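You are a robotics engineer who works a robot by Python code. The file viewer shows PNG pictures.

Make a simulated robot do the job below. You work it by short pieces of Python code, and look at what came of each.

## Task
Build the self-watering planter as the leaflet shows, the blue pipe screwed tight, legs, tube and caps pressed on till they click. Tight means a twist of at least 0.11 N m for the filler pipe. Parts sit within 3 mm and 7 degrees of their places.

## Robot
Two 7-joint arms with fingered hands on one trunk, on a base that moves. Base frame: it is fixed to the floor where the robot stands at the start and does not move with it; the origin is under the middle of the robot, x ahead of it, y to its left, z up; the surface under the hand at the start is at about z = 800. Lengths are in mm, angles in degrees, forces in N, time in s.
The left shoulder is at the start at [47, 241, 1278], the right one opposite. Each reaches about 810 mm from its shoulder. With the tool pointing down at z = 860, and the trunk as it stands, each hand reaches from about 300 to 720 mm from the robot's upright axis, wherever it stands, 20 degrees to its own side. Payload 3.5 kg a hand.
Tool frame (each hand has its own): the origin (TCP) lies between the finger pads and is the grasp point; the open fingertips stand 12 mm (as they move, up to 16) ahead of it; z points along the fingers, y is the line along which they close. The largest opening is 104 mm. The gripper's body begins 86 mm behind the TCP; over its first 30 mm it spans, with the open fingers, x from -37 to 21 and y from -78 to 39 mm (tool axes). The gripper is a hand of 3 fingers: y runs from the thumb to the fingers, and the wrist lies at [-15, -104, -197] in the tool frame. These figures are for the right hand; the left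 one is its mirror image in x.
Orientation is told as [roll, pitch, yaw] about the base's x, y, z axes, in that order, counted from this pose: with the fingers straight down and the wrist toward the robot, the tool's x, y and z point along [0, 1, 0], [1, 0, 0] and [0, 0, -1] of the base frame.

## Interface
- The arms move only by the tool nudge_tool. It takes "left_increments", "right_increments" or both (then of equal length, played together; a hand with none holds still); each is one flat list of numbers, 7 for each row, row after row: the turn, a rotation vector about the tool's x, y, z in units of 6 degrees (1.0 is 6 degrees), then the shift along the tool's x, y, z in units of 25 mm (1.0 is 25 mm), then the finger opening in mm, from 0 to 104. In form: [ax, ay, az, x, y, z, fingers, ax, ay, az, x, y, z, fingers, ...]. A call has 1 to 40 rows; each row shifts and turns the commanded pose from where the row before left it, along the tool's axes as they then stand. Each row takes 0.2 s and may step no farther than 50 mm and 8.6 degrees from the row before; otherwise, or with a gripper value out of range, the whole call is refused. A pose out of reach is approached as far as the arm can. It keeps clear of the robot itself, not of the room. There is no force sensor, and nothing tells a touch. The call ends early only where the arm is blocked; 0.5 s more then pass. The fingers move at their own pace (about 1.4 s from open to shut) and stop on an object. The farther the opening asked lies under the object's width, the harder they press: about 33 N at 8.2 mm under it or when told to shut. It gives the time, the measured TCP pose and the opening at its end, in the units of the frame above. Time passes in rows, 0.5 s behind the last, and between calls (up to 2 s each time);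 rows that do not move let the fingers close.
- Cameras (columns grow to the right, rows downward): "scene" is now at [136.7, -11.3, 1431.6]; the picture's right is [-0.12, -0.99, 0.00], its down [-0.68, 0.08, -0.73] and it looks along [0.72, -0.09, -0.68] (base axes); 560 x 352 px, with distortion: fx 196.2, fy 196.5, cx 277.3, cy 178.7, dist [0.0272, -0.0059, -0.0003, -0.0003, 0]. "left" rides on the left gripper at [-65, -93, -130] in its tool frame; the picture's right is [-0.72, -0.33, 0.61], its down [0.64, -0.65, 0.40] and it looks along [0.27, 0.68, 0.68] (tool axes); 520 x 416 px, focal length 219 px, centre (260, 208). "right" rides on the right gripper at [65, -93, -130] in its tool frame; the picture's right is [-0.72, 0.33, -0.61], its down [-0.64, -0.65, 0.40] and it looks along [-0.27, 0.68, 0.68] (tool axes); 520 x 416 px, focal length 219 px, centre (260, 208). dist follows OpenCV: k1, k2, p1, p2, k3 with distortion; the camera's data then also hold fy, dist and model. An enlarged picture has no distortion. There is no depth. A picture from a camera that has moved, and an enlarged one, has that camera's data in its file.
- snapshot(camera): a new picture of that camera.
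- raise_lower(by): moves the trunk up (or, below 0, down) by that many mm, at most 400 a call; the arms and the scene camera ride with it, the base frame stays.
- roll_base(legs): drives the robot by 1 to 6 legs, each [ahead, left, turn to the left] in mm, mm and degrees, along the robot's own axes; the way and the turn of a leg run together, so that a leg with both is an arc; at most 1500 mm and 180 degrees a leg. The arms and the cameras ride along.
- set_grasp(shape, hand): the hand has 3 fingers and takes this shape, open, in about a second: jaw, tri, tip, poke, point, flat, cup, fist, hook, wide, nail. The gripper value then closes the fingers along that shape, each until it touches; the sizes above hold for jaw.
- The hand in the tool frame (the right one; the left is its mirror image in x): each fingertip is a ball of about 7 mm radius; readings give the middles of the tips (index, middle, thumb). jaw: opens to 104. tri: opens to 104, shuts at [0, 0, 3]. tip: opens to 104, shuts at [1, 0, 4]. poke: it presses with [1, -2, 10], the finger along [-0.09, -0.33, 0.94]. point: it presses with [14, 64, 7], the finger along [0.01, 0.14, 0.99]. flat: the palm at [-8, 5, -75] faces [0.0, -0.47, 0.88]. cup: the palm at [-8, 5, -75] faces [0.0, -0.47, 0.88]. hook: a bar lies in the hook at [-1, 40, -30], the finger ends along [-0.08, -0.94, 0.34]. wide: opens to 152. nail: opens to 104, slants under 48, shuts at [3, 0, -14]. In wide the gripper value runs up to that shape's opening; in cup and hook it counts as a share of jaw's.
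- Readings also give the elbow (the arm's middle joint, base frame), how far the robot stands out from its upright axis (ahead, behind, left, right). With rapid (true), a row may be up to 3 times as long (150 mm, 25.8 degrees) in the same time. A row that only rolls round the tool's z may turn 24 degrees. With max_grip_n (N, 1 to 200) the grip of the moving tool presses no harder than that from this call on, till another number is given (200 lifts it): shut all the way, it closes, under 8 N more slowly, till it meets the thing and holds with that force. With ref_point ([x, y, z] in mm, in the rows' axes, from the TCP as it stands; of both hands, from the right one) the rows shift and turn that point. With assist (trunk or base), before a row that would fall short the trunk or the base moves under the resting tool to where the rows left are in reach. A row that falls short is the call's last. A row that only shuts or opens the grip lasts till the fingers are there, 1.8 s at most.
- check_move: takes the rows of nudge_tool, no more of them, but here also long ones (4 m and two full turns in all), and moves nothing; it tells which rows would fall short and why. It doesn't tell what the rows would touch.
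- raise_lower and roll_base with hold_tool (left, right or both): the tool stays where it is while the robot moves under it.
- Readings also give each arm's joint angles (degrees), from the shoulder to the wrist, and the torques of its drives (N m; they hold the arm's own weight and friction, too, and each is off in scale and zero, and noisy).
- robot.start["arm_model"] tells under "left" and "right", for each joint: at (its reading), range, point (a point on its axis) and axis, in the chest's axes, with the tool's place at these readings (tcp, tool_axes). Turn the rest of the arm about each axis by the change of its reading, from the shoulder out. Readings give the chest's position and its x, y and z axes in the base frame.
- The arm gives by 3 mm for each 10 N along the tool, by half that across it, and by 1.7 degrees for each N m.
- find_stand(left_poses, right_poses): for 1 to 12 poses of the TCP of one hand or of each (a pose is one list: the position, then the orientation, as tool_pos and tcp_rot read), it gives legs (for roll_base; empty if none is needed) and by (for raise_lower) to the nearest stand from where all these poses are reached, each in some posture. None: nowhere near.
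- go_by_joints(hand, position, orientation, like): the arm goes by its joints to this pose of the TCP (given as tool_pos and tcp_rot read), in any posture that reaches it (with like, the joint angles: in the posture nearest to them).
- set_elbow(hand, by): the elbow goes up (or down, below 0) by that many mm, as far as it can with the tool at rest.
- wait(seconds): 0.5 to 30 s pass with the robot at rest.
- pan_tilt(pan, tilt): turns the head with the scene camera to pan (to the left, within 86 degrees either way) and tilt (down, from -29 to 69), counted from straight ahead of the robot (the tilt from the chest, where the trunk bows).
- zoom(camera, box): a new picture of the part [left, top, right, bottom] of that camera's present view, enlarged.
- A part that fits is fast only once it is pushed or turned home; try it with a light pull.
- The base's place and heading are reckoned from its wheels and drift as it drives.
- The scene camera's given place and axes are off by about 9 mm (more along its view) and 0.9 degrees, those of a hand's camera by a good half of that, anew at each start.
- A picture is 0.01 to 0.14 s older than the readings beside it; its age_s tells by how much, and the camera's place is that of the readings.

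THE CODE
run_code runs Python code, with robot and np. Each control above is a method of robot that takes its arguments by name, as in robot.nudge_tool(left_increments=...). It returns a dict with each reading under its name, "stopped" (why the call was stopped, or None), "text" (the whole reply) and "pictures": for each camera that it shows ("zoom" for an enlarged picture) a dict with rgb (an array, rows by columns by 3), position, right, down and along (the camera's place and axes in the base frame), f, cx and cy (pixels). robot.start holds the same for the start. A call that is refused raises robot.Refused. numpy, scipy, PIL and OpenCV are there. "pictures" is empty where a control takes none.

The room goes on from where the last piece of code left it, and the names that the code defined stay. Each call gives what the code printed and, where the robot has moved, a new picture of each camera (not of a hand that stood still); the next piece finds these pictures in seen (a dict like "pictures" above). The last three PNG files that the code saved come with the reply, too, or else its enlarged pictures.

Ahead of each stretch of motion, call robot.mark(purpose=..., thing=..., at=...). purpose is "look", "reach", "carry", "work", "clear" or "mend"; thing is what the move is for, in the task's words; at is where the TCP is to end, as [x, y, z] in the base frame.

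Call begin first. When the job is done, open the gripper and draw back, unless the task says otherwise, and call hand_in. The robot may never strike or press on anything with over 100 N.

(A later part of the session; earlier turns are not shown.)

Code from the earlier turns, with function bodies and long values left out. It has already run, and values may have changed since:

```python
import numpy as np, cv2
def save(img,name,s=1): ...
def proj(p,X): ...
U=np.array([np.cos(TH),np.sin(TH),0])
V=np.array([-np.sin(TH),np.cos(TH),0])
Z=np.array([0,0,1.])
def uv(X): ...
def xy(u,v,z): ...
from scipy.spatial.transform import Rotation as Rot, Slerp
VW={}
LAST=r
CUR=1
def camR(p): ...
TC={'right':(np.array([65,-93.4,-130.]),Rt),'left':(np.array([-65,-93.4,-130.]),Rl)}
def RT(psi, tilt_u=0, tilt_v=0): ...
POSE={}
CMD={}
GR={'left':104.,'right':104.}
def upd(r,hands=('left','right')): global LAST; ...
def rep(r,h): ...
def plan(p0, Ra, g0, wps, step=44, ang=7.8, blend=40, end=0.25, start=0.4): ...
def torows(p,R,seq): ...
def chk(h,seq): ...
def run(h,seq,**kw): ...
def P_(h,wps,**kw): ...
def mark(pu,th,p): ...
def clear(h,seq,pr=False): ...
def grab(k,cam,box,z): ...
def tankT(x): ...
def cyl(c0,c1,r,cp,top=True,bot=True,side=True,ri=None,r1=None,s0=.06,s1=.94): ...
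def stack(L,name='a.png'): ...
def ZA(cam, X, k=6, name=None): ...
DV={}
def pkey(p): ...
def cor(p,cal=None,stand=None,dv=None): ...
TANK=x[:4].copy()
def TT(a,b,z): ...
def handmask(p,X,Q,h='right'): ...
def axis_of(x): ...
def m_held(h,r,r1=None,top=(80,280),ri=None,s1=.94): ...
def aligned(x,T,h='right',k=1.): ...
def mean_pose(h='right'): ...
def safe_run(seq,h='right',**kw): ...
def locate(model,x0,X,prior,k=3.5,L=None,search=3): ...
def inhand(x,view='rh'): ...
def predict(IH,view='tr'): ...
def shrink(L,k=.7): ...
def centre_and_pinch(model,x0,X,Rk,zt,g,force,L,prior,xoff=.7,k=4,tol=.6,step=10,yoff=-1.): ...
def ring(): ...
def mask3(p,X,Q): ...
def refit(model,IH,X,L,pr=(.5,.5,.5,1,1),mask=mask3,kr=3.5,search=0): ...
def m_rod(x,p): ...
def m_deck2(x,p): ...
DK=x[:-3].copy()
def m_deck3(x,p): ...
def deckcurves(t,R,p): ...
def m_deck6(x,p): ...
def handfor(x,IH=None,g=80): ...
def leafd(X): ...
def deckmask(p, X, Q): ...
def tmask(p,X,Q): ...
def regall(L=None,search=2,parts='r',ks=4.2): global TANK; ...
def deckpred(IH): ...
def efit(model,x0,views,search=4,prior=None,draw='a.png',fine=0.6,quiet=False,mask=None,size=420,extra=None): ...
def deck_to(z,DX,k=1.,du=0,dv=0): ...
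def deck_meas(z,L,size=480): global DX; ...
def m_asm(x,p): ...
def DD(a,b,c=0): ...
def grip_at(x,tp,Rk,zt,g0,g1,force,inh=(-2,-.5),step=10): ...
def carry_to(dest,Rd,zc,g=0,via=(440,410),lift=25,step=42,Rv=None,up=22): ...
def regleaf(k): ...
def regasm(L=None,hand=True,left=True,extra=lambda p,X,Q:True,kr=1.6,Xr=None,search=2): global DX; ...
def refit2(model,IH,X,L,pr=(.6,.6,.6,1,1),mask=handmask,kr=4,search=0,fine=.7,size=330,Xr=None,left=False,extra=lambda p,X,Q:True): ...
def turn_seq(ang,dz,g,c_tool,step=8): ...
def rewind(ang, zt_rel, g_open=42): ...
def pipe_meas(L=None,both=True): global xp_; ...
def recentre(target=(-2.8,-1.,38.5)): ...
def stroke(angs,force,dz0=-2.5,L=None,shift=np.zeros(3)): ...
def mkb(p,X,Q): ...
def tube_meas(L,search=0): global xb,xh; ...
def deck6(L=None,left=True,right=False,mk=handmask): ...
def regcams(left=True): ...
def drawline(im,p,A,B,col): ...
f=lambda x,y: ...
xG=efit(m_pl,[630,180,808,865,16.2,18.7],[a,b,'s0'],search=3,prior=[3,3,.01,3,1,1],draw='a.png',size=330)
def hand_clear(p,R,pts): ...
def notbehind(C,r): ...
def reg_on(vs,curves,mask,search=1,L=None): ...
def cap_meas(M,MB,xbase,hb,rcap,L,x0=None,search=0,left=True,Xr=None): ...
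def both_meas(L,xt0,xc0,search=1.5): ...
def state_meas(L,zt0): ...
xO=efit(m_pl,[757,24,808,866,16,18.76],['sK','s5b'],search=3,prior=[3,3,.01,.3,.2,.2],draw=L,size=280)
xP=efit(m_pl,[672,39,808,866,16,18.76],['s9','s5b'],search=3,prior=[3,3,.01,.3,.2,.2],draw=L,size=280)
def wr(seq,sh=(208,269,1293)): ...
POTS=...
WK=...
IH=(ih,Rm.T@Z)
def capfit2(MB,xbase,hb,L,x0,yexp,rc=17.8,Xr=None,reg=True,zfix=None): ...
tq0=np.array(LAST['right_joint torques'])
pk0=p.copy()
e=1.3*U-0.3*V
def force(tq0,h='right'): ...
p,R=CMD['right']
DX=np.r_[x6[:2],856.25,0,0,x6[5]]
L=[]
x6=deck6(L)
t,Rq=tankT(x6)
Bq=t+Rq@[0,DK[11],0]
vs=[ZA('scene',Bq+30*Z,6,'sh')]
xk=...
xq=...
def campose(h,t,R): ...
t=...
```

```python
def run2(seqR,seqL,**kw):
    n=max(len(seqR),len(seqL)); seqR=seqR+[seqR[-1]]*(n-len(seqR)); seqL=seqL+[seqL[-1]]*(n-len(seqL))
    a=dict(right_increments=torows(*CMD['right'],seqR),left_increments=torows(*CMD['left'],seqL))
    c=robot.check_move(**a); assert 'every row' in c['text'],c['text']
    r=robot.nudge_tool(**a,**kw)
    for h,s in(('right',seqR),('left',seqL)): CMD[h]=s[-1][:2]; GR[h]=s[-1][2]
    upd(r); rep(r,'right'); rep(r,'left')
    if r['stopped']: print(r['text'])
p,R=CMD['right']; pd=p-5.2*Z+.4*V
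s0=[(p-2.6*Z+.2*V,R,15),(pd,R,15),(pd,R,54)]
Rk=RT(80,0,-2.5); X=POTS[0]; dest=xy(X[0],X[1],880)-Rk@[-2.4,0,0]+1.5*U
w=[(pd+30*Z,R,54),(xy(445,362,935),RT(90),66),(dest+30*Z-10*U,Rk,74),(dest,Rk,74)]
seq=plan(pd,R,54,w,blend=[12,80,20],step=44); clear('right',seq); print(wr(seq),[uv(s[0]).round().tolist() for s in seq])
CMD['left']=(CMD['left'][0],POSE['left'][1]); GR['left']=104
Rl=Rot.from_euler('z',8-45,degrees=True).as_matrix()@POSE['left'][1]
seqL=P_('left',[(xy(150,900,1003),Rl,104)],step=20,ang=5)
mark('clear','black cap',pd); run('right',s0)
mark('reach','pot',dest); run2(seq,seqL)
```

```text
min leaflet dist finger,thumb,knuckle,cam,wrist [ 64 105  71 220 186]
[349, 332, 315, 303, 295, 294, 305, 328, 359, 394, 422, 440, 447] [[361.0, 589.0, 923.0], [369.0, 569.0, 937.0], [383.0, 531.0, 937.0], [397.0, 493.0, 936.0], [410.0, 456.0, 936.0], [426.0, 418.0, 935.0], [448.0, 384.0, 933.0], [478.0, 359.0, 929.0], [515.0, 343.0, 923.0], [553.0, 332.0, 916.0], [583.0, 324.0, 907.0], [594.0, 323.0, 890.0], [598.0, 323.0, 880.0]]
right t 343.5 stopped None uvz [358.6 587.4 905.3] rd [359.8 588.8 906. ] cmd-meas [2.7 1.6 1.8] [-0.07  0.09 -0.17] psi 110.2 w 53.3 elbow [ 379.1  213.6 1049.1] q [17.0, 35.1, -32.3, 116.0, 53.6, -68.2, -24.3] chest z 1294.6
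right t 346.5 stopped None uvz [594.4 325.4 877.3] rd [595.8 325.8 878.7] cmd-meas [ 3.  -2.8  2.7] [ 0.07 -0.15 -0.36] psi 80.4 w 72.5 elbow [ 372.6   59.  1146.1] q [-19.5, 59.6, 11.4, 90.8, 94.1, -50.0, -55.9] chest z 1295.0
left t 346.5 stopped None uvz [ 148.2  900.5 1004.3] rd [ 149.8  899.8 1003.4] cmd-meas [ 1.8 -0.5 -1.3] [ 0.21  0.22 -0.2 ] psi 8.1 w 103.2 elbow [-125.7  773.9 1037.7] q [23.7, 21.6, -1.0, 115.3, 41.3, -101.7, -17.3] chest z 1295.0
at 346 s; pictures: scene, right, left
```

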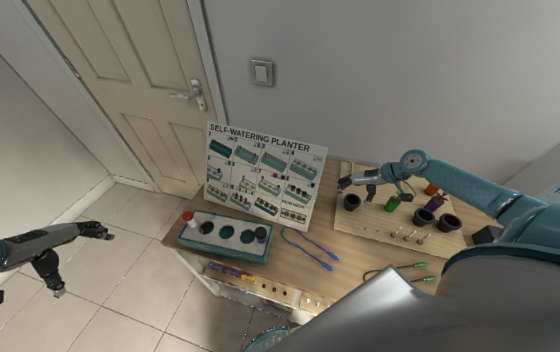

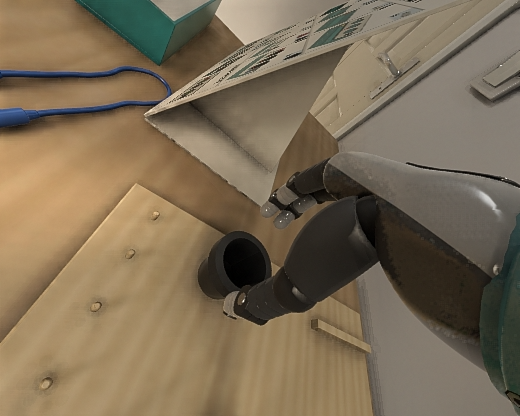

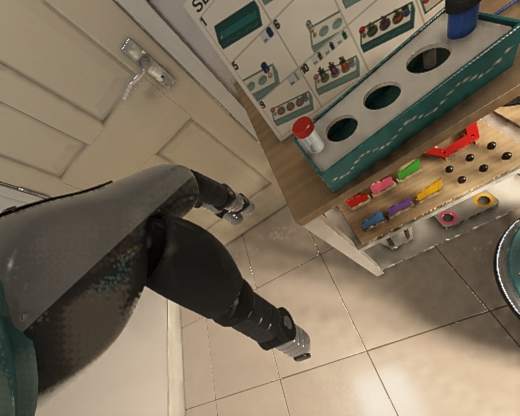

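```python
def regcams(left=True):
    grab('s8','scene',[200,120,330,190],4); regleaf('s8')
    if left: grab('l8','left',[190,0,450,140],2.0); regleaf('l8')
PLACED=[]
def occl():
    c0=[DD(0,DK[8],0),DD(0,DK[8],45.7),DD(0,DK[11],0),DD(0,DK[11],35.5)]; c1=[DD(0,DK[8],46),DD(0,DK[8],58),DD(0,DK[11],36),DD(0,DK[11],48)]; r=[13.2,16.2,15.7,18.8]
    for b,z0,z1,r_ in PLACED: c0.append(DD(0,b,z0)); c1.append(DD(0,b,z1)); r.append(r_)
    return notbehind((c0,c1),r)
def regasm(L=None,hand=True,left=True,extra=lambda p,X,Q:True,kr=1.6,Xr=None,search=2):
    global DX
    regcams(left); ZA('scene',TT(0,0,50),4.6,'ts'); vs=['ts']
    if left: ZA('left',TT(0,10,45),2.1,'tl'); vs.append('tl')
    oc=occl(); mk=lambda p,X,Q: handmask(p,X,Q)&extra(p,X,Q)&oc(p,X,Q)
    def m(x,p): return m_asm(np.r_[x[0],x[1],800,x[2],x[3],x[4],856.25,0,0,x[5]],p)
    x0=np.r_[TANK[[0,1,3]],DX[[0,1,5]]]; x=efit(m,x0,vs,search=search,draw=L,mask=mk,quiet=True,prior=[1,1,.5,1,1,.5]); TANK[[0,1,3]]=x[:3]; DX=np.r_[x[3],x[4],856.25,0,0,x[5]]; print('tank/deck',x.round(2),'moved',(x-x0).round(2))
    if hand:
        ZA('right',TT(0,0,56) if Xr is None else Xr,kr,'tr'); DV.pop(pkey(VW['tr']),None)
        y=efit(lambda d,p:[c+xy(*d) for c in m(x,p)],[0,0,0],['tr'],search=2.5,prior=[1.5,1.5,1.5],draw=L,mask=mk,quiet=True,fine=.7)
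        DV[pkey(VW['tr'])]=np.r_[camR(VW['tr']).T@xy(*(-y)),0,0,0]; print('hand cam offset',(-y).round(2))
L=[]; regasm(L,hand=False); print(DV[pkey(VW['l8'])].round(2)); deck6(None)
B2=DD(0,DK[11],0); c=uv(B2); vs=[ZA('scene',B2+25*Z,6,'sh'),ZA('left',B2+12*Z,6,'lh')]
xk=efit(m_held(12.2,17.75,top=(60,300)),[c[0],c[1],892,0,0],vs,search=1,prior=[.5,.5,4,1,1],draw=L,size=330)
xq=efit(m_held(44.5,14.75,top=None,s1=.55),[c[0],c[1],856.25,0,0],vs,search=1,prior=[.5,.5,4,1,1],draw=L,size=330); print(c)
def m_pot2(x,p,r0=20.2,r1=23.3):
    c0=xy(*x[:3]); ax=axis_of(x); cp=p['position']
    if len(x)>5: r0,r1=x[5:7]
    o=[c for c in cyl(c0,c0+36*ax,r0,cp,top=False,r1=r1,s1=.55)]
    return o+cyl(c0+36*ax,c0+48*ax,28.82,cp,ri=21.9)
X=POTS[0]; ZA('right',xy(X[0],X[1],835),3,'rp'); ZA('scene',xy(X[0],X[1],835),6,'sp')
xx=efit(m_pot2,[X[0],X[1],808,0,0,19.5,23.3],['s10','s0','r14'],search=1,prior=[2,2,.1,.1,.1,2,2],draw=L,size=330,fine=1.)
stack(L)
```

```text
tank/deck [352.94 704.07   3.71 354.09 704.97   3.73] moved [-0.06 -0.03 -0.03  0.24  1.33 -0.05]
[ 0.64 -0.65  1.44 -0.01 -0.02  0.03]
deck6 [354.07 704.98 856.27  -0.03   0.28   3.72] z at left boss, pipe 856.2 856.34
[361.92 589.41 892.28   0.27  -0.76] ['45/62 0.16', '25/27 0.18']
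[361.6  589.27 857.    -0.3    0.33] ['27/40 0.10', '40/40 0.11']
[361.6 589.2 856.2]
[598.52 322.26 807.85  -0.01  -0.03  20.5   24.98] ['132/144 0.17', '127/144 0.19', '134/144 0.19']
at 346 s; pictures: a.png
```

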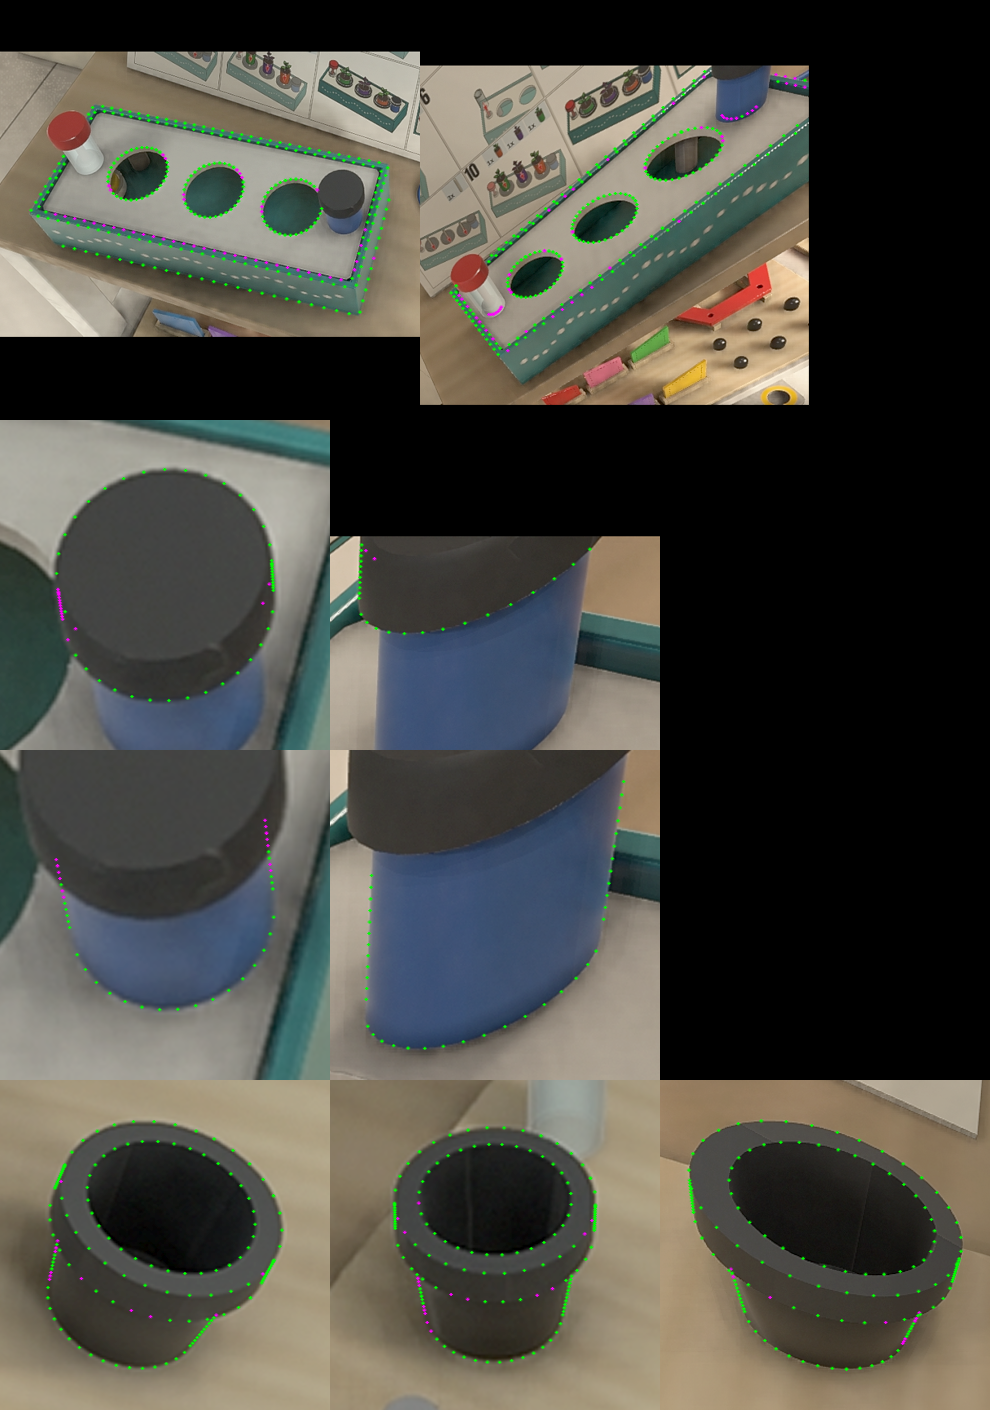

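```python
MPT=lambda x,p: m_pot2(x,p,20.5,24.6)
def pick_pot(X,Rk,L,zt=856.3):
    x,tp=locate(MPT,[X[0],X[1],808,0,0],xy(X[0],X[1],835),[3,3,.01,.01,.01],L=L,k=3); print('tcp',uv(tp))
    dz=(CMD['right'][0]-tp)[2]*.7
    mark('reach','pot',xy(x[0],x[1],zt)); grip_at(x,tp,Rk,zt+dz,74,40,12,inh=(-2.4,-.3))
    xh,tp=locate(MPT,x,xy(x[0],x[1],835),[3,3,.3,2,2],L=L,k=3,search=2); ih=POSE['right'][1].T@(xy(*xh[:3])-tp); print('tcp',uv(tp),'inhand',ih.round(2)); return xh,ih
L=[]; xh,ih=pick_pot(POTS[0],Rk,L); shrink(L,1.3)
```

```text
[598.79 322.2  808.    -0.    -0.  ] ['84/92 0.22']
tcp [595.7 324.8 878.5]
right t 349.1 stopped None uvz [595.7 323.1 855.4] rd [597.  323.3 855.3] cmd-meas [ 1.9 -1.5  2. ] [ 0.23 -0.2  -0.4 ] psi 80.4 w 49.9 elbow [ 367.1   66.9 1133.8] q [-16.7, 57.3, 8.6, 87.0, 93.8, -49.6, -59.6] chest z 1295.0
[[5.9, 30.8, 4.1], [-10.0, 31.8, 3.0], [-0.1, -33.8, 3.5]]
[599.48 322.93 808.17   0.18  -0.5 ] ['74/81 0.16']
tcp [596.6 322.7 856.1] inhand [-2.91 -1.21 47.92]
at 349 s; pictures: scene, right, a.png
```

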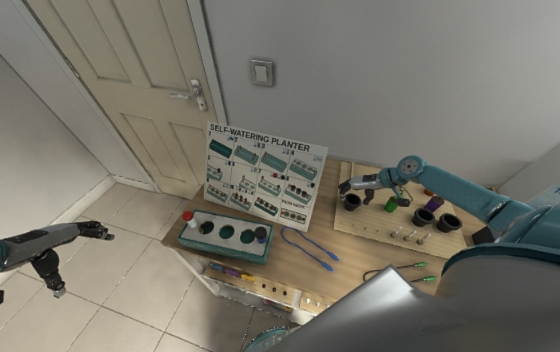

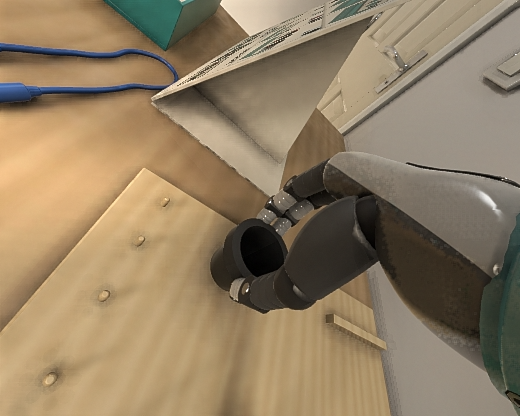

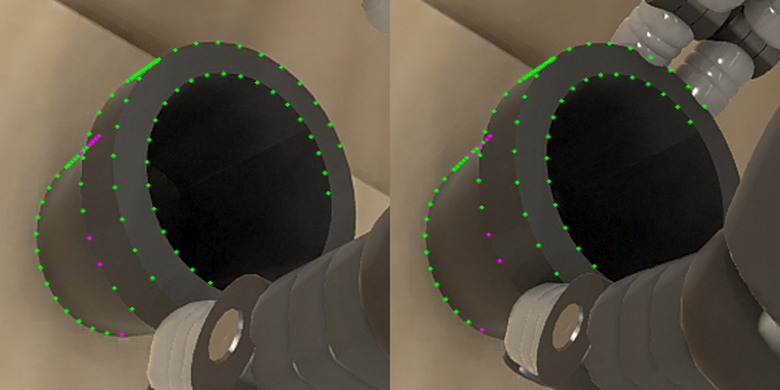

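```python
def pot_path(b,Rd,ih,g,off,pre,zb=874,Rv=RT(72,0,-2.5)):
    H=DD(0,b+off,0); dest=xy(*uv(H)[:2],zb)-Rd@ih+2.5*U; p,R=CMD['right']; hv=xy(*uv(dest)[:2],968)
    w=[(p+24*Z,R,g)]+pre+[(xy(450,365,938),Rv,g),(xy(385,560,968),Rot.from_matrix([Rv,Rd]).mean().as_matrix(),g),(hv,Rd,g),(dest,Rd,g)]
    return P_('right',w,blend=[8]+[30]*len(pre)+[70,40,35],step=42,start=.25),dest
Rd=RT(36,0,-2.5)
seq,dest=pot_path(70,Rd,ih,40,-6,[(xy(575,328,905),Rk,40)])
clear('right',seq); print(wr(seq),[uv(s[0]).round().tolist() for s in seq]); r=chk('right',seq)
```

```text
min leaflet dist finger,thumb,knuckle,cam,wrist [ 71 118  67 220 237]
[453, 435, 395, 351, 309, 273, 250, 242, 243, 254, 275, 305, 340, 377, 417, 450, 459, 463] [[598.0, 322.0, 868.0], [590.0, 324.0, 890.0], [557.0, 333.0, 909.0], [519.0, 345.0, 920.0], [482.0, 360.0, 930.0], [452.0, 386.0, 939.0], [432.0, 421.0, 947.0], [418.0, 460.0, 953.0], [405.0, 499.0, 959.0], [393.0, 538.0, 964.0], [382.0, 578.0, 968.0], [375.0, 618.0, 968.0], [368.0, 659.0, 968.0], [362.0, 700.0, 968.0], [355.0, 741.0, 968.0], [350.0, 769.0, 954.0], [350.0, 771.0, 932.0], [350.0, 771.0, 922.0]]
18 rows: every row is in reach
at 349 s; pictures: scene
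```

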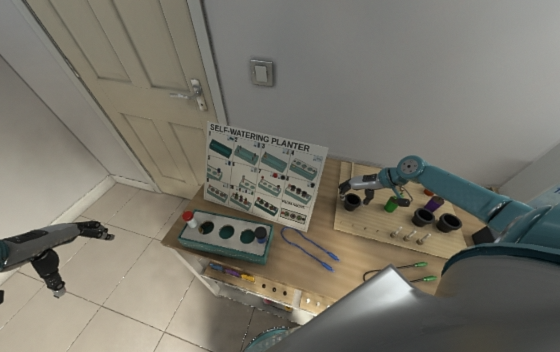

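```python
def pot_path(b,Rd,ih,g,off,pre,zb=874,Rv=RT(78,0,-2.5),hold=48):
    H=DD(0,b+off,0); dest=xy(*uv(H)[:2],zb)-Rd@ih+2.5*U; p,R=CMD['right']; hv=xy(*uv(dest)[:2],920+hold)
    w=[(p+36*Z,R,g)]+pre+[(xy(452,365,935),Rv,g),(xy(388,560,918+hold),Rot.from_matrix([Rv,Rd]).mean().as_matrix(),g),(hv,Rd,g),(dest,Rd,g)]
    return P_('right',w,blend=[6]+[30]*len(pre)+[70,40,30],step=42,start=.25),dest
seq,dest=pot_path(70,Rd,ih,40,-6,[(xy(560,334,912),Rk,40)]); print(wr(seq),[uv(s[0]).round().tolist() for s in seq[:4]])
mark('carry','pot',dest); safe_run(seq); print(LAST['right_fingertips'])
def held_meas(M,b,L,x0=None,search=0,zc=30,k=2.6,rr=30,hh=48,views=('scene','left'),size=330):
    H=DD(0,b,0); Bp=xy(*x0[:3]) if x0 is not None else mean_pose()+POSE['right'][1]@IH[0]
    nb=notbehind(([Bp],[Bp+hh*Z]),[rr+2]); regasm(None,Xr=H,extra=nb)
    x0=predict(IH) if x0 is None else x0; C=xy(*x0[:3])+zc*Z
    vs=[ZA('right',C,k,'rh')]+[ZA(c_,C,6 if c_=='scene' else 5,c_[0]+'h') for c_ in views]; oc=occl()
    x=efit(M,x0,vs,search=search,prior=[1.5,1.5,1.5,2,2],mask=lambda p,X,Q:handmask(p,X,Q)&oc(p,X,Q)&(X[:,2]>856),draw=L,size=size)
    H=DD(0,b,0); print(' err',(x[:2]-uv(H)[:2]).round(2),'z',x[2].round(2),'inhand',inhand(x,'tr')[0].round(2)); return x
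IH=(ih,Rk.T@Z); L=[]; xh=held_meas(MPT,70,L,search=2); stack(L)
```

```text
[453, 440, 401, 360, 320, 285, 262, 251, 250, 257, 277, 306, 340, 377, 417, 450, 459, 463] [[598.0, 322.0, 868.0], [596.0, 322.0, 892.0], [563.0, 333.0, 910.0], [524.0, 344.0, 920.0]]
right t 353.2 stopped None uvz [345.8 770.3 924. ] rd [346.5 770.6 923.7] cmd-meas [ 4.2  0.3 -2. ] [-0.13 -0.17 -0.45] psi 36.4 w 49.4 elbow [ 313.6  417.6 1053.7] q [38.4, -1.6, -54.5, 86.9, -7.8, -89.8, 61.6] chest z 1294.9
[[5.8, 30.0, 4.6], [-11.9, 31.0, 3.3], [-0.1, -33.8, 3.5]]
tank/deck [352.91 704.34   3.66 354.05 704.88   3.72] moved [-0.03  0.28 -0.05 -0.03 -0.08 -0.01]
hand cam offset [-0.14  0.67 -0.89]
[347.12 768.98 875.09  -0.09  -1.05] ['77/83 0.17', '0/30 9.00', '95/107 0.17']
 err [-2.38 -5.72] z 875.09 inhand [-2.64 -2.08 47.93]
at 353 s; pictures: scene, right, a.png
```

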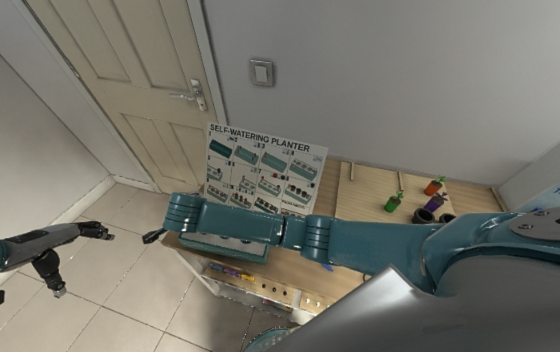

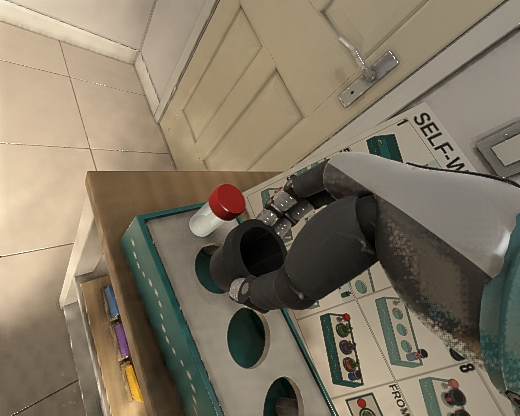

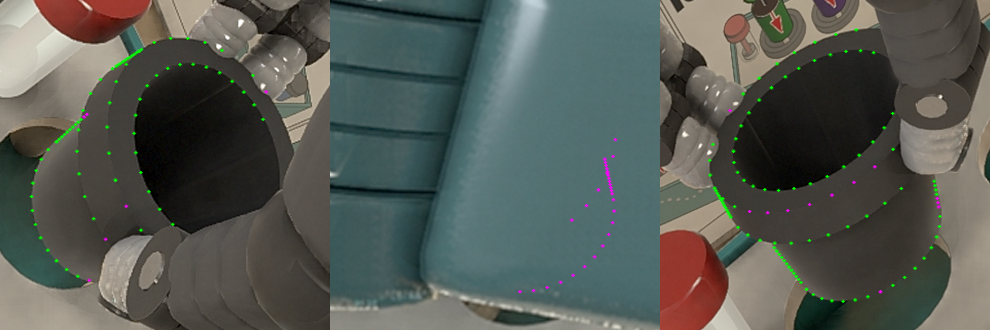

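```python
def pot_down(xh,b,off,g,zend=829):
    global IH
    IH=inhand(xh,'tr'); W=[]
    for o_,z_ in[(off,861),(off,842 if b<0 else 850),(0,zend)]:
        p1,R1=aligned(xh,xy(*uv(DD(0,b+o_,0))[:2],z_),k=.8); W.append((p1,R1,g))
    run('right',P_('right',W,step=13,blend=[4,2]))
pot_down(xh,70,-2,40)
L=[]; xh=held_meas(MPT,70,L,views=('left',),zc=40); stack(L)
```

```text
right t 355.0 stopped None uvz [347.7 775.4 876. ] rd [349.  777.2 875. ] cmd-meas [ 4.7  1.6 -0.2] [ 0.02 -0.3  -0.59] psi 36.6 w 48.8 elbow [ 318.3  423.1 1055.7] q [39.4, -1.5, -58.8, 77.4, -6.2, -82.0, 66.3] chest z 1295.4
tank/deck [352.93 704.35   3.67 354.   704.88   3.77] moved [ 0.02  0.01  0.02 -0.05 -0.    0.05]
hand cam offset [ 1.23  1.21 -1.29]
[349.89 773.8  826.79  -0.27   0.42] ['50/54 0.14', '58/62 0.12']
 err [ 0.49 -0.9 ] z 826.79 inhand [-2.45 -2.33 47.85]
at 355 s; pictures: scene, right, a.png
```

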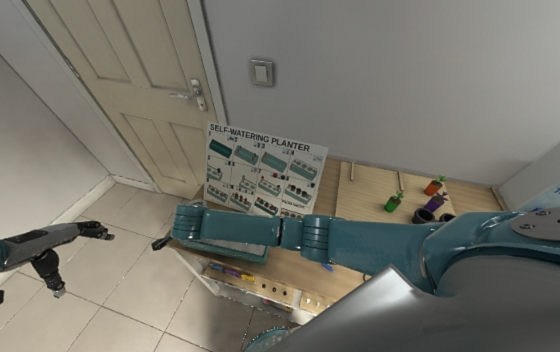

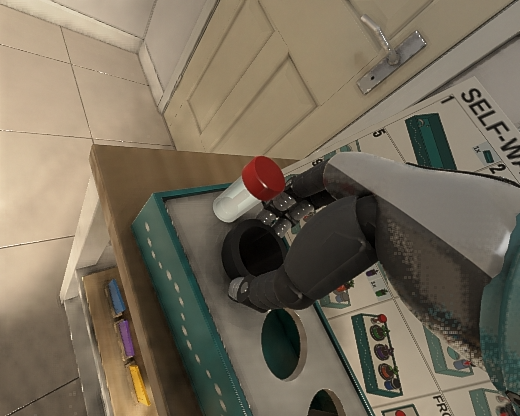

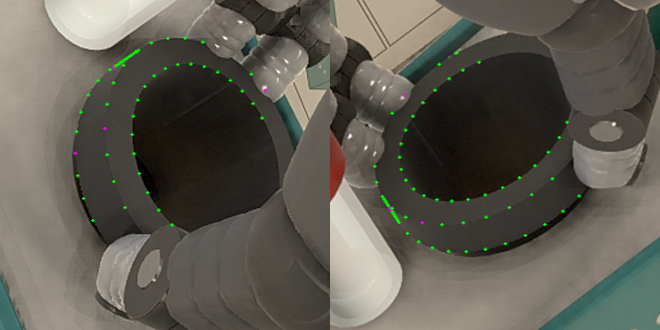

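```python
def caps_g(g,shape='jaw'):
    I=np.array([6,g/2+7,4.]); M=np.array([-11,g/2+7,4.]); T=np.array([0,-g/2-8,3.]); gT=np.clip(g/104,0,1)
    IP=T+np.array([0,-14+12*gT,-21]); MC=np.array([0,-36-12*gT,-48]); C=[(T,IP,10.5),(IP,MC,12),(MC,np.array([0,-28,-80.]),15),(np.array([0,-32,-62.]),np.array([0,-28,-85.]),22),(np.array([-8,-55,-135.]),np.array([-8,25,-85.]),30),(np.array([-15,-104,-197.]),np.array([-10,-60,-145.]),50),(np.array([68,-100,-138.]),np.array([20,-85,-160.]),22)]
    for F in (I,M):
        Dp=F+np.array([0,12-11*gT,-9-4*gT]); Pp=F+np.array([0,26-24*gT,-29-5*gT]); C+=[(F,Dp,8.5),(Dp,Pp,9.5),(Pp,np.array([F[0],38,-65.]),11)]
    return C
def plant_ob(u_,v_,z0=808): return [(u_,v_,z0,z0+58,19),(u_,v_,z0+75,z0+103,25)]
OB={'green':plant_ob(*xG[:2]),'purple':plant_ob(*xP[:2]),'orange':plant_ob(*xO[:2]),'pot2':[(*POTS[1][:2],808,856,29)],'pot3':[(*POTS[2][:2],808,856,29)]}
for i in range(3): OB['wick%d'%(i+1)]=[(*WK[i][:2],808,870,4),(*WK[i][:2],808,826,10)]
def upd_ob():
    a=uv(DD(0,DK[8],0)); b=uv(DD(0,DK[11],0))
    OB['tube']=[(a[0],a[1],856,902,12.3),(a[0],a[1],902,914.3,15.3)]; OB['pipe']=[(b[0],b[1],856,892,14.8),(b[0],b[1],892,904.5,17.9)]
upd_ob()
def ob_clear(seq,start=None,held=None,skip=()):
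    st=start or (*CMD['right'],GR['right']); S=[st]+list(seq); best={}
    for k,(a,b) in enumerate(zip(S,S[1:])):
        for s in (.34,.67,1.):
            p=a[0]+s*(b[0]-a[0]); R=a[1]@Rot.from_rotvec(s*Rot.from_matrix(a[1].T@b[1]).as_rotvec()).as_matrix(); g=a[2]+s*(b[2]-a[2])
            P=[];Rr=[]
            for A,B,r_ in caps_g(g):
                P.append(np.linspace(A,B,6)); Rr+= [r_]*6
            P=p+np.concatenate(P)@R.T; Rr=np.array(Rr); Q=np.stack([P@U,P@V,P[:,2]],1)
            for n,cs in OB.items():
                if n in skip: continue
                for (u_,v_,z0,z1,r_) in cs:
                    dr=np.maximum(np.hypot(Q[:,0]-u_,Q[:,1]-v_)-r_,0); dz=np.maximum(np.maximum(Q[:,2]-z1,z0-Q[:,2]),0); d=(np.hypot(dr,dz)-Rr).min()
                    if d<best.get(n,(1e9,))[0]: best[n]=(d,k)
                    for (B_,h_,rh) in (held or []):
                        q=uv(p+R@B_); dr=np.hypot(q[0]-u_,q[1]-v_)-r_-rh; dz=max(q[2]-z1,z0-q[2]-h_); d=max(dr,dz) if min(dr,dz)<0 else np.hypot(dr,dz)
                        if d<best.get(n+'*',(1e9,))[0]: best[n+'*']=(d,k)
    print('clearances',{n:(int(d),k) for n,(d,k) in best.items() if d<45})
def set_down_seq(xh,b,zrel,g0,g1):
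    p,R=CMD['right']; H=uv(DD(0,b,0)); e=((H[0]-xh[0])*U+(H[1]-xh[1])*V)*.7; pd=p+e-(xh[2]-zrel)*Z
    return [((p+pd)/2+e*.3,R,g0),(pd,R,g0),(pd,R,g1)],pd,R
s0,pd,R=set_down_seq(xh,70,821.3,40,66)
Rk=RT(38,0,-2.5); X=POTS[1]; dest=xy(X[0],X[1],880)-Rk@[-2.4,0,0]+1.5*U-1*V
w=[(xy(*uv(pd)[:2],935),R,66),(xy(388,560,945),RT(52),68),(xy(452,365,930),RT(72),70),(xy(585,100,935),Rk,74),(dest,Rk,74)]
seq=plan(pd,R,66,w,blend=[22,40,70,30],step=45); clear('right',seq); print(wr(seq)); ob_clear(s0+seq); r=chk('right',s0+seq)
```

```text
min leaflet dist finger,thumb,knuckle,cam,wrist [ 60 120  89 247 240]
[486, 471, 430, 389, 350, 315, 285, 265, 256, 256, 266, 279, 295, 313, 334, 357, 383, 411, 439, 457, 465]
clearances {'green': (12, 20), 'purple': (39, 23), 'pot2': (13, 23), 'pot3': (27, 23), 'wick3': (43, 22), 'tube': (10, 1), 'pipe': (23, 8)}
24 rows: every row is in reach
at 355 s; pictures: scene
```

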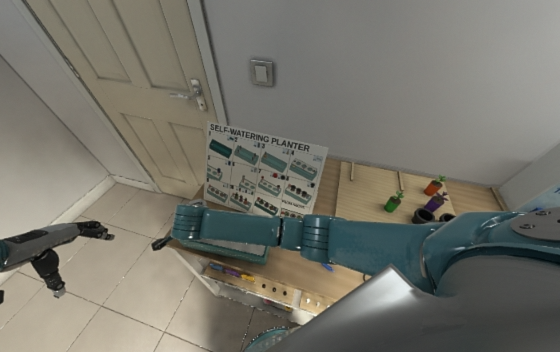

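```python
w[3]=(xy(575,98,940),Rk,74); seq=plan(pd,R,66,w,blend=[22,40,70,30],step=45); ob_clear(s0+seq)
mark('carry','pot',pd); run('right',s0)
mark('reach','pot',dest); safe_run(seq)
PLACED.append((70,0,12,30)); OB['p_left']=[(*uv(DD(0,70,0))[:2],856,868.3,29)]
def check_pot(b,L):
    H=uv(DD(0,b,0)); vs=[ZA('scene',DD(0,b,6),6,'sh'),ZA('left',DD(0,b,6),5,'lh')]
    c0=[DD(0,DK[8],0),DD(0,DK[8],45.7),DD(0,DK[11],0),DD(0,DK[11],35.5)]; c1=[DD(0,DK[8],46),DD(0,DK[8],58),DD(0,DK[11],36),DD(0,DK[11],48)]; oc=notbehind((c0,c1),[13.2,16.2,15.7,18.8])
    x=efit(lambda x,p:cyl(xy(*x[:3])+36*axis_of(x),xy(*x[:3])+48*axis_of(x),28.82,p['position'],ri=21.9),[H[0],H[1],820.25,0,0],vs,search=1.5,prior=[2,2,3,3,3],mask=oc,draw=L,size=330)
    top=uv(xy(*x[:3])+48*axis_of(x)); print('pot rim centre',top,'off',(top-H-[0,0,12]).round(2)); return x
L=[]; regasm(None,hand=False); PP={70:check_pot(70,L)}; stack(L)
```

```text
clearances {'green': (19, 20), 'purple': (39, 23), 'pot2': (13, 23), 'pot3': (27, 23), 'wick3': (42, 22), 'tube': (10, 1), 'pipe': (23, 8)}
right t 356.5 stopped None uvz [348.2 776.7 871.1] rd [349.3 777.1 870.9] cmd-meas [ 3.9  0.9 -0.8] [-0.06 -0.24 -0.54] psi 36.6 w 65.9 elbow [ 316.5  426.1 1056.3] q [39.3, -1.8, -58.9, 76.3, -6.5, -81.1, 66.6] chest z 1295.4
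right t 361.2 stopped None uvz [603.9  90.7 875.4] rd [604.4  90.1 877.2] cmd-meas [-1.9 -3.4  4.6] [-0.12 -0.19 -0.34] psi 38.3 w 74.5 elbow [ 323.4   -7.  1266. ] q [97.7, 115.8, -138.5, 84.3, -24.0, 18.2, 98.3] chest z 1295.1
tank/deck [352.95 704.01   3.71 354.07 704.97   3.78] moved [ 0.02 -0.34  0.04  0.07  0.09  0.02]
[350.27 775.03 820.23  -0.36   0.01] ['100/104 0.12', '99/104 0.12']
pot rim centre [350.  775.  868.2] off [0.5 0.2 0. ]
at 361 s; pictures: scene, right, a.png
```

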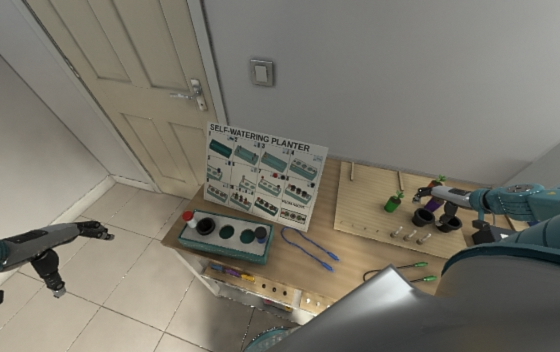

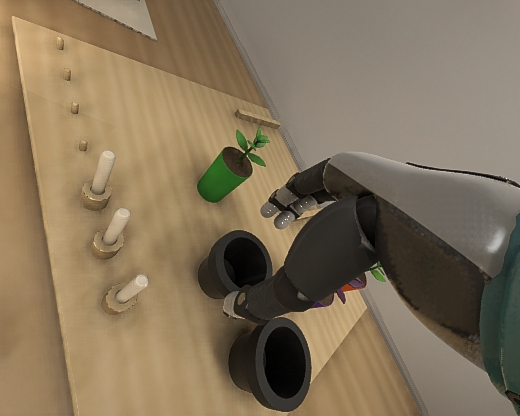

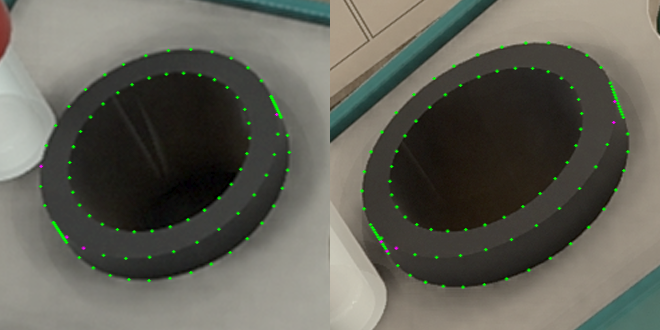

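```python
grab('r16','right',[60,130,180,330],4); save(VW['r16']['rgb'],'b.png',1)
r=chk('right',P_('right',[(CMD['right'][0]-22*Z,Rk,74),(CMD['right'][0]+20*Z,Rk,74),(xy(560,130,945),RT(45,0,-2.5),74),(xy(452,365,935),RT(78,0,-2.5),74),(xy(388,560,966),RT(57,0,-2.5),74),(xy(354,705,968),RT(36,0,-2.5),74),(xy(354,705,870),RT(36,0,-2.5),74)],blend=[0,5,30,70,40,30],step=42)); print(r['text'][:500])
```

```text
23 rows: every row is in reach
every row is in reach
right fingertips at the last pose, as now bent (base frame): [[743.0, 370.0, 867.0], [742.0, 353.0, 867.0], [654.0, 364.0, 864.0]]
at 361 s; pictures: scene, b.png
```

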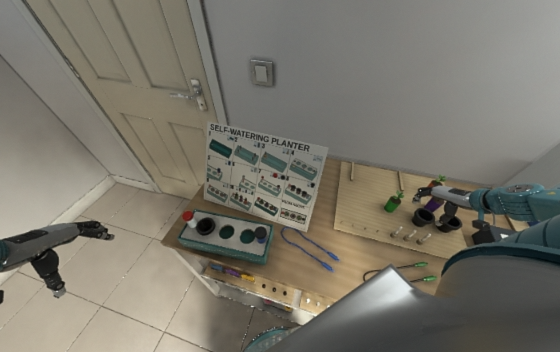

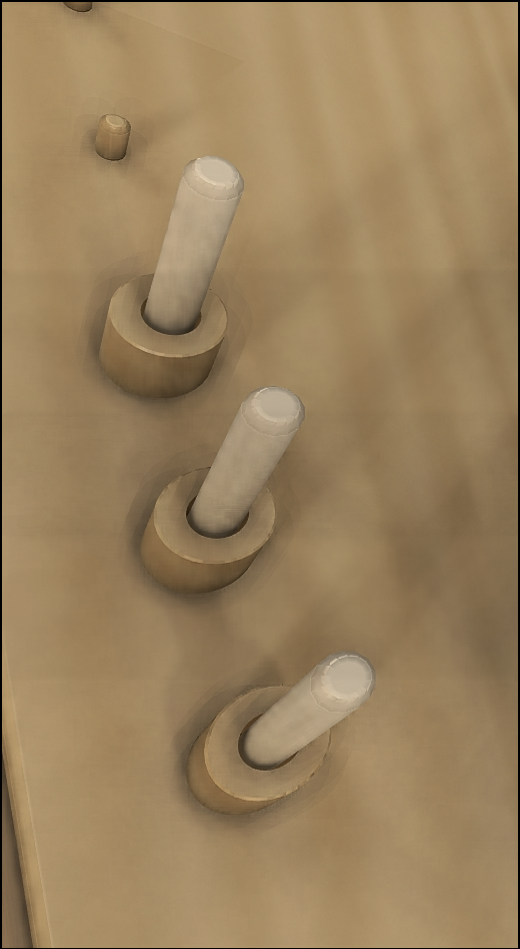

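```python
L=[]; xh,ih=pick_pot(POTS[1],Rk,L); shrink(L,1.3); del OB['pot2']
seq,dest=pot_path(0,Rd,ih,40,0,[(xy(575,105,942),RT(42,0,-2.5),40)],zb=872)
clear('right',seq); print(wr(seq),[uv(s[0]).round().tolist() for s in seq]); ob_clear(seq,held=[(ih,36,24),(ih+Rk.T@Z*36,12,29)]); r=chk('right',seq)
```

```text
[603.61  85.88 808.     0.    -0.  ] ['78/93 0.20']
tcp [603.4  89.5 877.4]
right t 363.9 stopped None uvz [602.   89.  855.4] rd [604.   89.6 853.7] cmd-meas [-0.5 -2.4  2.7] [-0.05 -0.17 -0.4 ] psi 38.4 w 49.0 elbow [ 325.    -3.4 1247.2] q [105.9, 115.7, -146.3, 80.6, -22.8, 18.5, 95.0] chest z 1295.1
[[5.7, 31.1, 5.0], [-11.2, 30.2, 3.8], [-0.5, -35.8, 3.0]]
[605.1   86.66 808.27  -0.47  -0.01] ['72/81 0.16']
tcp [602.7  88.4 855.8] inhand [-2.99 -1.18 47.54]
min leaflet dist finger,thumb,knuckle,cam,wrist [ 75 111  98 252 242]
[471, 458, 429, 399, 375, 353, 332, 314, 299, 284, 268, 255, 249, 252, 265, 290, 322, 360, 393, 403, 407] [[602.0, 87.0, 869.0], [601.0, 87.0, 894.0], [583.0, 100.0, 927.0], [562.0, 132.0, 941.0], [544.0, 170.0, 940.0], [526.0, 208.0, 939.0], [508.0, 246.0, 938.0], [491.0, 283.0, 937.0], [473.0, 321.0, 936.0], [456.0, 360.0, 938.0], [441.0, 399.0, 941.0], [428.0, 438.0, 947.0], [415.0, 478.0, 953.0], [402.0, 517.0, 959.0], [390.0, 557.0, 964.0], [379.0, 597.0, 966.0], [370.0, 638.0, 967.0], [360.0, 679.0, 968.0], [354.0, 706.0, 952.0], [354.0, 707.0, 930.0], [354.0, 707.0, 920.0]]
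clearances {'green': (26, 1), 'green*': (31, 4), 'purple': (31, 0), 'purple*': (29, 1), 'pot3': (25, 0), 'pot3*': (17, 0), 'wick1*': (22, 5), 'wick2*': (25, 4), 'wick3*': (35, 3), 'pipe*': (12, 14), 'p_left*': (17, 20)}
21 rows: every row is in reach
at 364 s; pictures: scene, right, a.png
```

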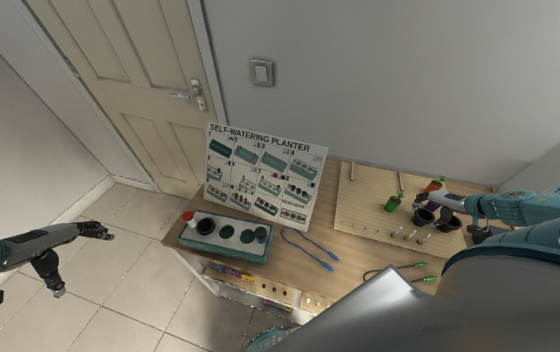

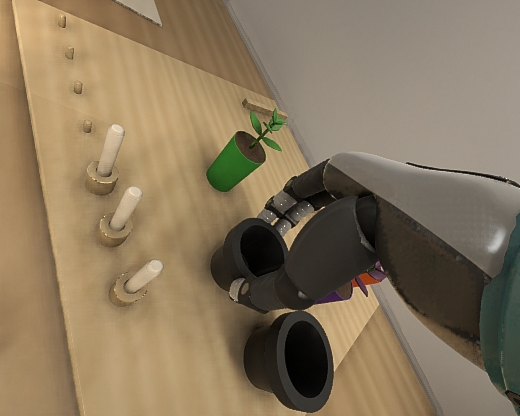

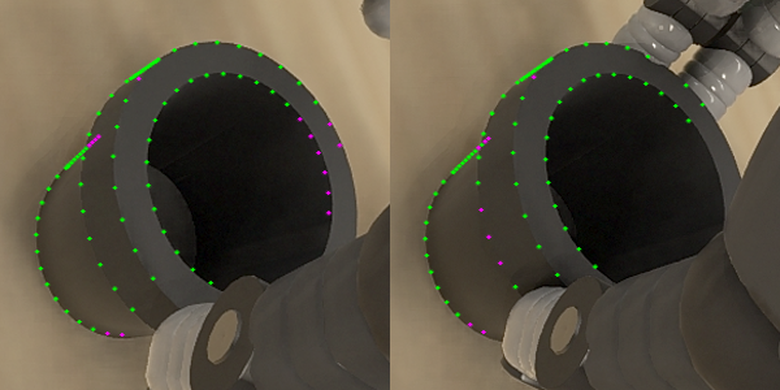

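```python
mark('carry','pot',dest); safe_run(seq); print(LAST['right_fingertips'])
IH=(ih,Rk.T@Z); L=[]; xh=held_meas(MPT,0,L,search=2,views=('left',)); stack(L)
```

```text
right t 368.6 stopped None uvz [351.6 705.4 917.4] rd [352.4 707.7 917.2] cmd-meas [2.5 1.5 2.1] [-0.2  -0.2  -0.42] psi 36.4 w 47.8 elbow [ 326.6  364.4 1032.5] q [30.3, 7.4, -52.9, 102.9, -8.9, -93.5, 59.9] chest z 1295.3
[[5.8, 29.9, 3.7], [-11.6, 30.0, 4.3], [-0.4, -33.9, 3.4]]
tank/deck [352.9  704.2    3.75 353.98 704.91   3.87] moved [-0.05  0.19  0.05 -0.1  -0.06  0.08]
hand cam offset [ 0.83  1.79 -0.56]
[354.53 704.11 870.45  -0.78   0.26] ['78/83 0.16', '110/123 0.19']
 err [ 0.53 -0.79] z 870.45 inhand [-3.96 -2.11 46.34]
at 369 s; pictures: scene, right, a.png
```

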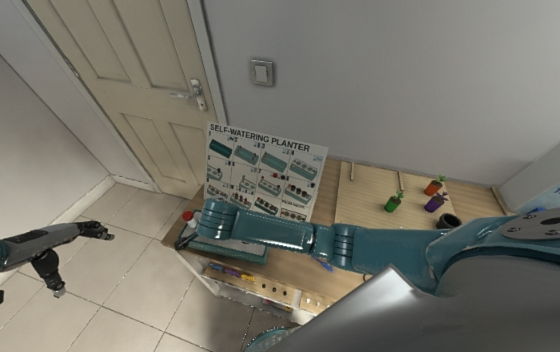

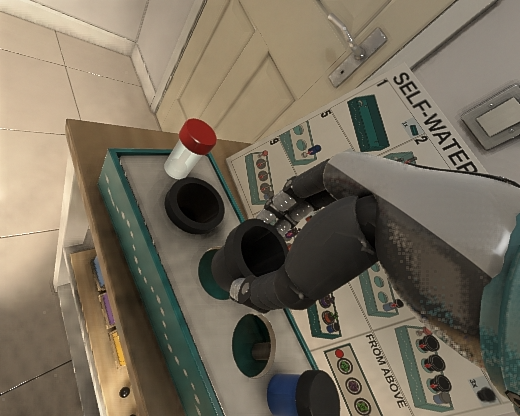

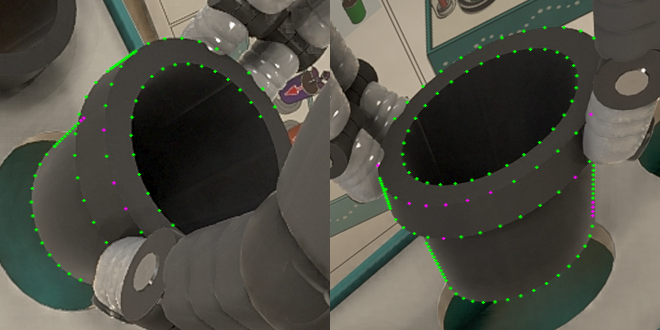

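```python
pot_down(xh,0,0,40,zend=827)
L=[]; xh=held_meas(MPT,0,L,views=('left',),zc=40); stack(L)
s0,pd,R=set_down_seq(xh,0,821.5,40,66)
Rk=RT(-25,0,-2.5); X=POTS[2]; dest=xy(X[0],X[1],880)-Rk@[-2.4,0,0]-1*U-2*V
w=[(xy(*uv(pd)[:2],935),R,66),(xy(388,560,942),RT(52),68),(xy(456,365,925),RT(68),70),(xy(590,20,925),Rk,74),(dest,Rk,74)]
seq=plan(pd,R,66,w,blend=[22,40,70,25],step=45,ang=8.3); clear('right',seq); print(wr(seq)); ob_clear(s0+seq); r=chk('right',s0+seq)
```

```text
right t 370.2 stopped None uvz [350.8 708.4 876.7] rd [351.6 708.3 875.5] cmd-meas [ 3.4 -0.9 -0.6] [ 0.   -0.12 -0.43] psi 36.4 w 47.8 elbow [ 317.   356.8 1022.9] q [27.8, 7.4, -53.8, 96.7, -10.6, -86.2, 62.1] chest z 1295.3
tank/deck [352.91 704.09   3.74 353.96 704.78   3.82] moved [ 0.01 -0.12 -0.02 -0.02 -0.13 -0.04]
hand cam offset [ 0.06 -0.14 -2.19]
[352.73 705.05 827.95  -0.37   0.47] ['52/56 0.17', '79/80 0.14']
 err [-1.27  0.25] z 827.95 inhand [-4.23 -2.03 46.47]
min leaflet dist finger,thumb,knuckle,cam,wrist [ 54 116  81 243 239]
[423, 407, 369, 333, 301, 277, 262, 257, 260, 268, 276, 281, 286, 291, 299, 308, 319, 331, 344, 359, 376, 400, 418, 426]
clearances {'green': (20, 20), 'purple': (13, 24), 'pot3': (14, 26), 'wick2': (42, 20), 'wick3': (39, 22), 'pipe': (20, 6), 'p_left': (14, 2)}
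27 rows: every row is in reach
at 370 s; pictures: scene, right, a.png
```

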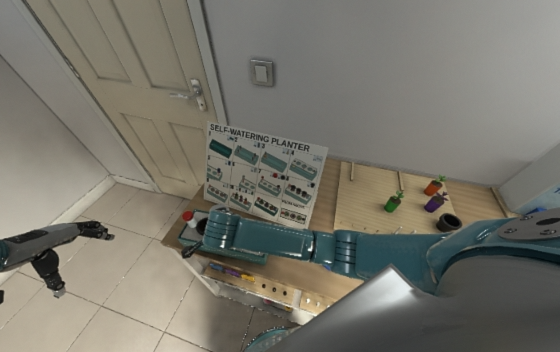

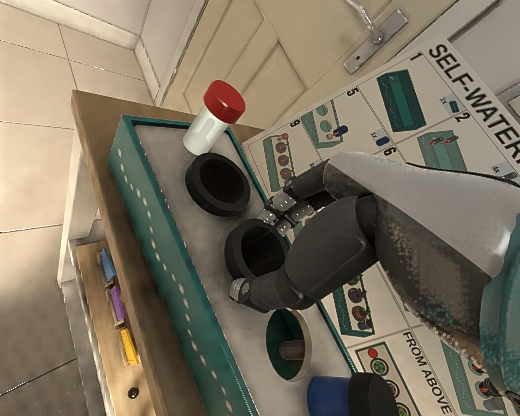

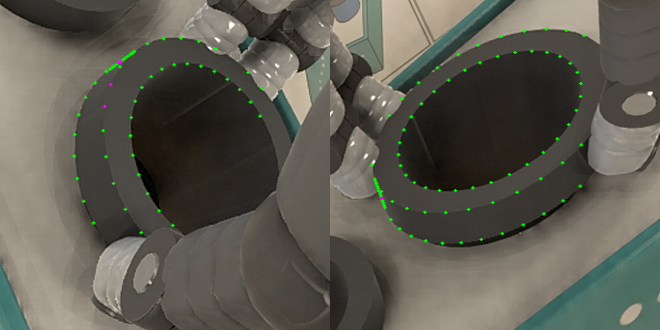

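```python
w[3]=(xy(585,15,938),Rk,74); seq=plan(pd,R,66,w,blend=[22,40,70,25],step=45,ang=8.3); ob_clear(s0+seq)
mark('carry','pot',pd); run('right',s0)
mark('reach','pot',dest); safe_run(seq)
PLACED.append((0,0,12,30)); OB['p_mid']=[(*uv(DD(0,0,0))[:2],856,868.3,29)]
L=[]; regasm(None,hand=False); PP[0]=check_pot(0,L); stack(L)
```

```text
clearances {'green': (27, 19), 'purple': (13, 26), 'pot3': (14, 26), 'pipe': (20, 6), 'p_left': (14, 2)}
right t 372.1 stopped None uvz [352.5 707.7 870.2] rd [352.8 708.9 870.8] cmd-meas [ 2.5 -0.4 -0.6] [ 0.06 -0.31 -0.32] psi 36.3 w 71.4 elbow [ 317.   356.8 1022.9] q [27.7, 7.4, -53.7, 95.9, -10.6, -85.2, 62.2] chest z 1295.3
right t 377.3 stopped None uvz [604.8   9.6 877.2] rd [604.8  11.9 877.2] cmd-meas [-1.6 -0.2  2.8] [ 0.17 -0.17 -0.42] psi -24.6 w 74.3 elbow [ 401.9   40.6 1332.8] q [26.9, 104.3, -98.4, 96.9, -4.2, -29.3, 156.8] chest z 1294.2
tank/deck [352.96 704.01   3.71 353.94 704.92   3.81] moved [ 0.05 -0.08 -0.03 -0.02  0.14 -0.01]
[355.49 705.82 820.26  -0.34   0.17] ['103/104 0.13', '102/104 0.11']
pot rim centre [355.2 706.  868.3] off [1.3 1.1 0.1]
at 377 s; pictures: scene, right, a.png
```

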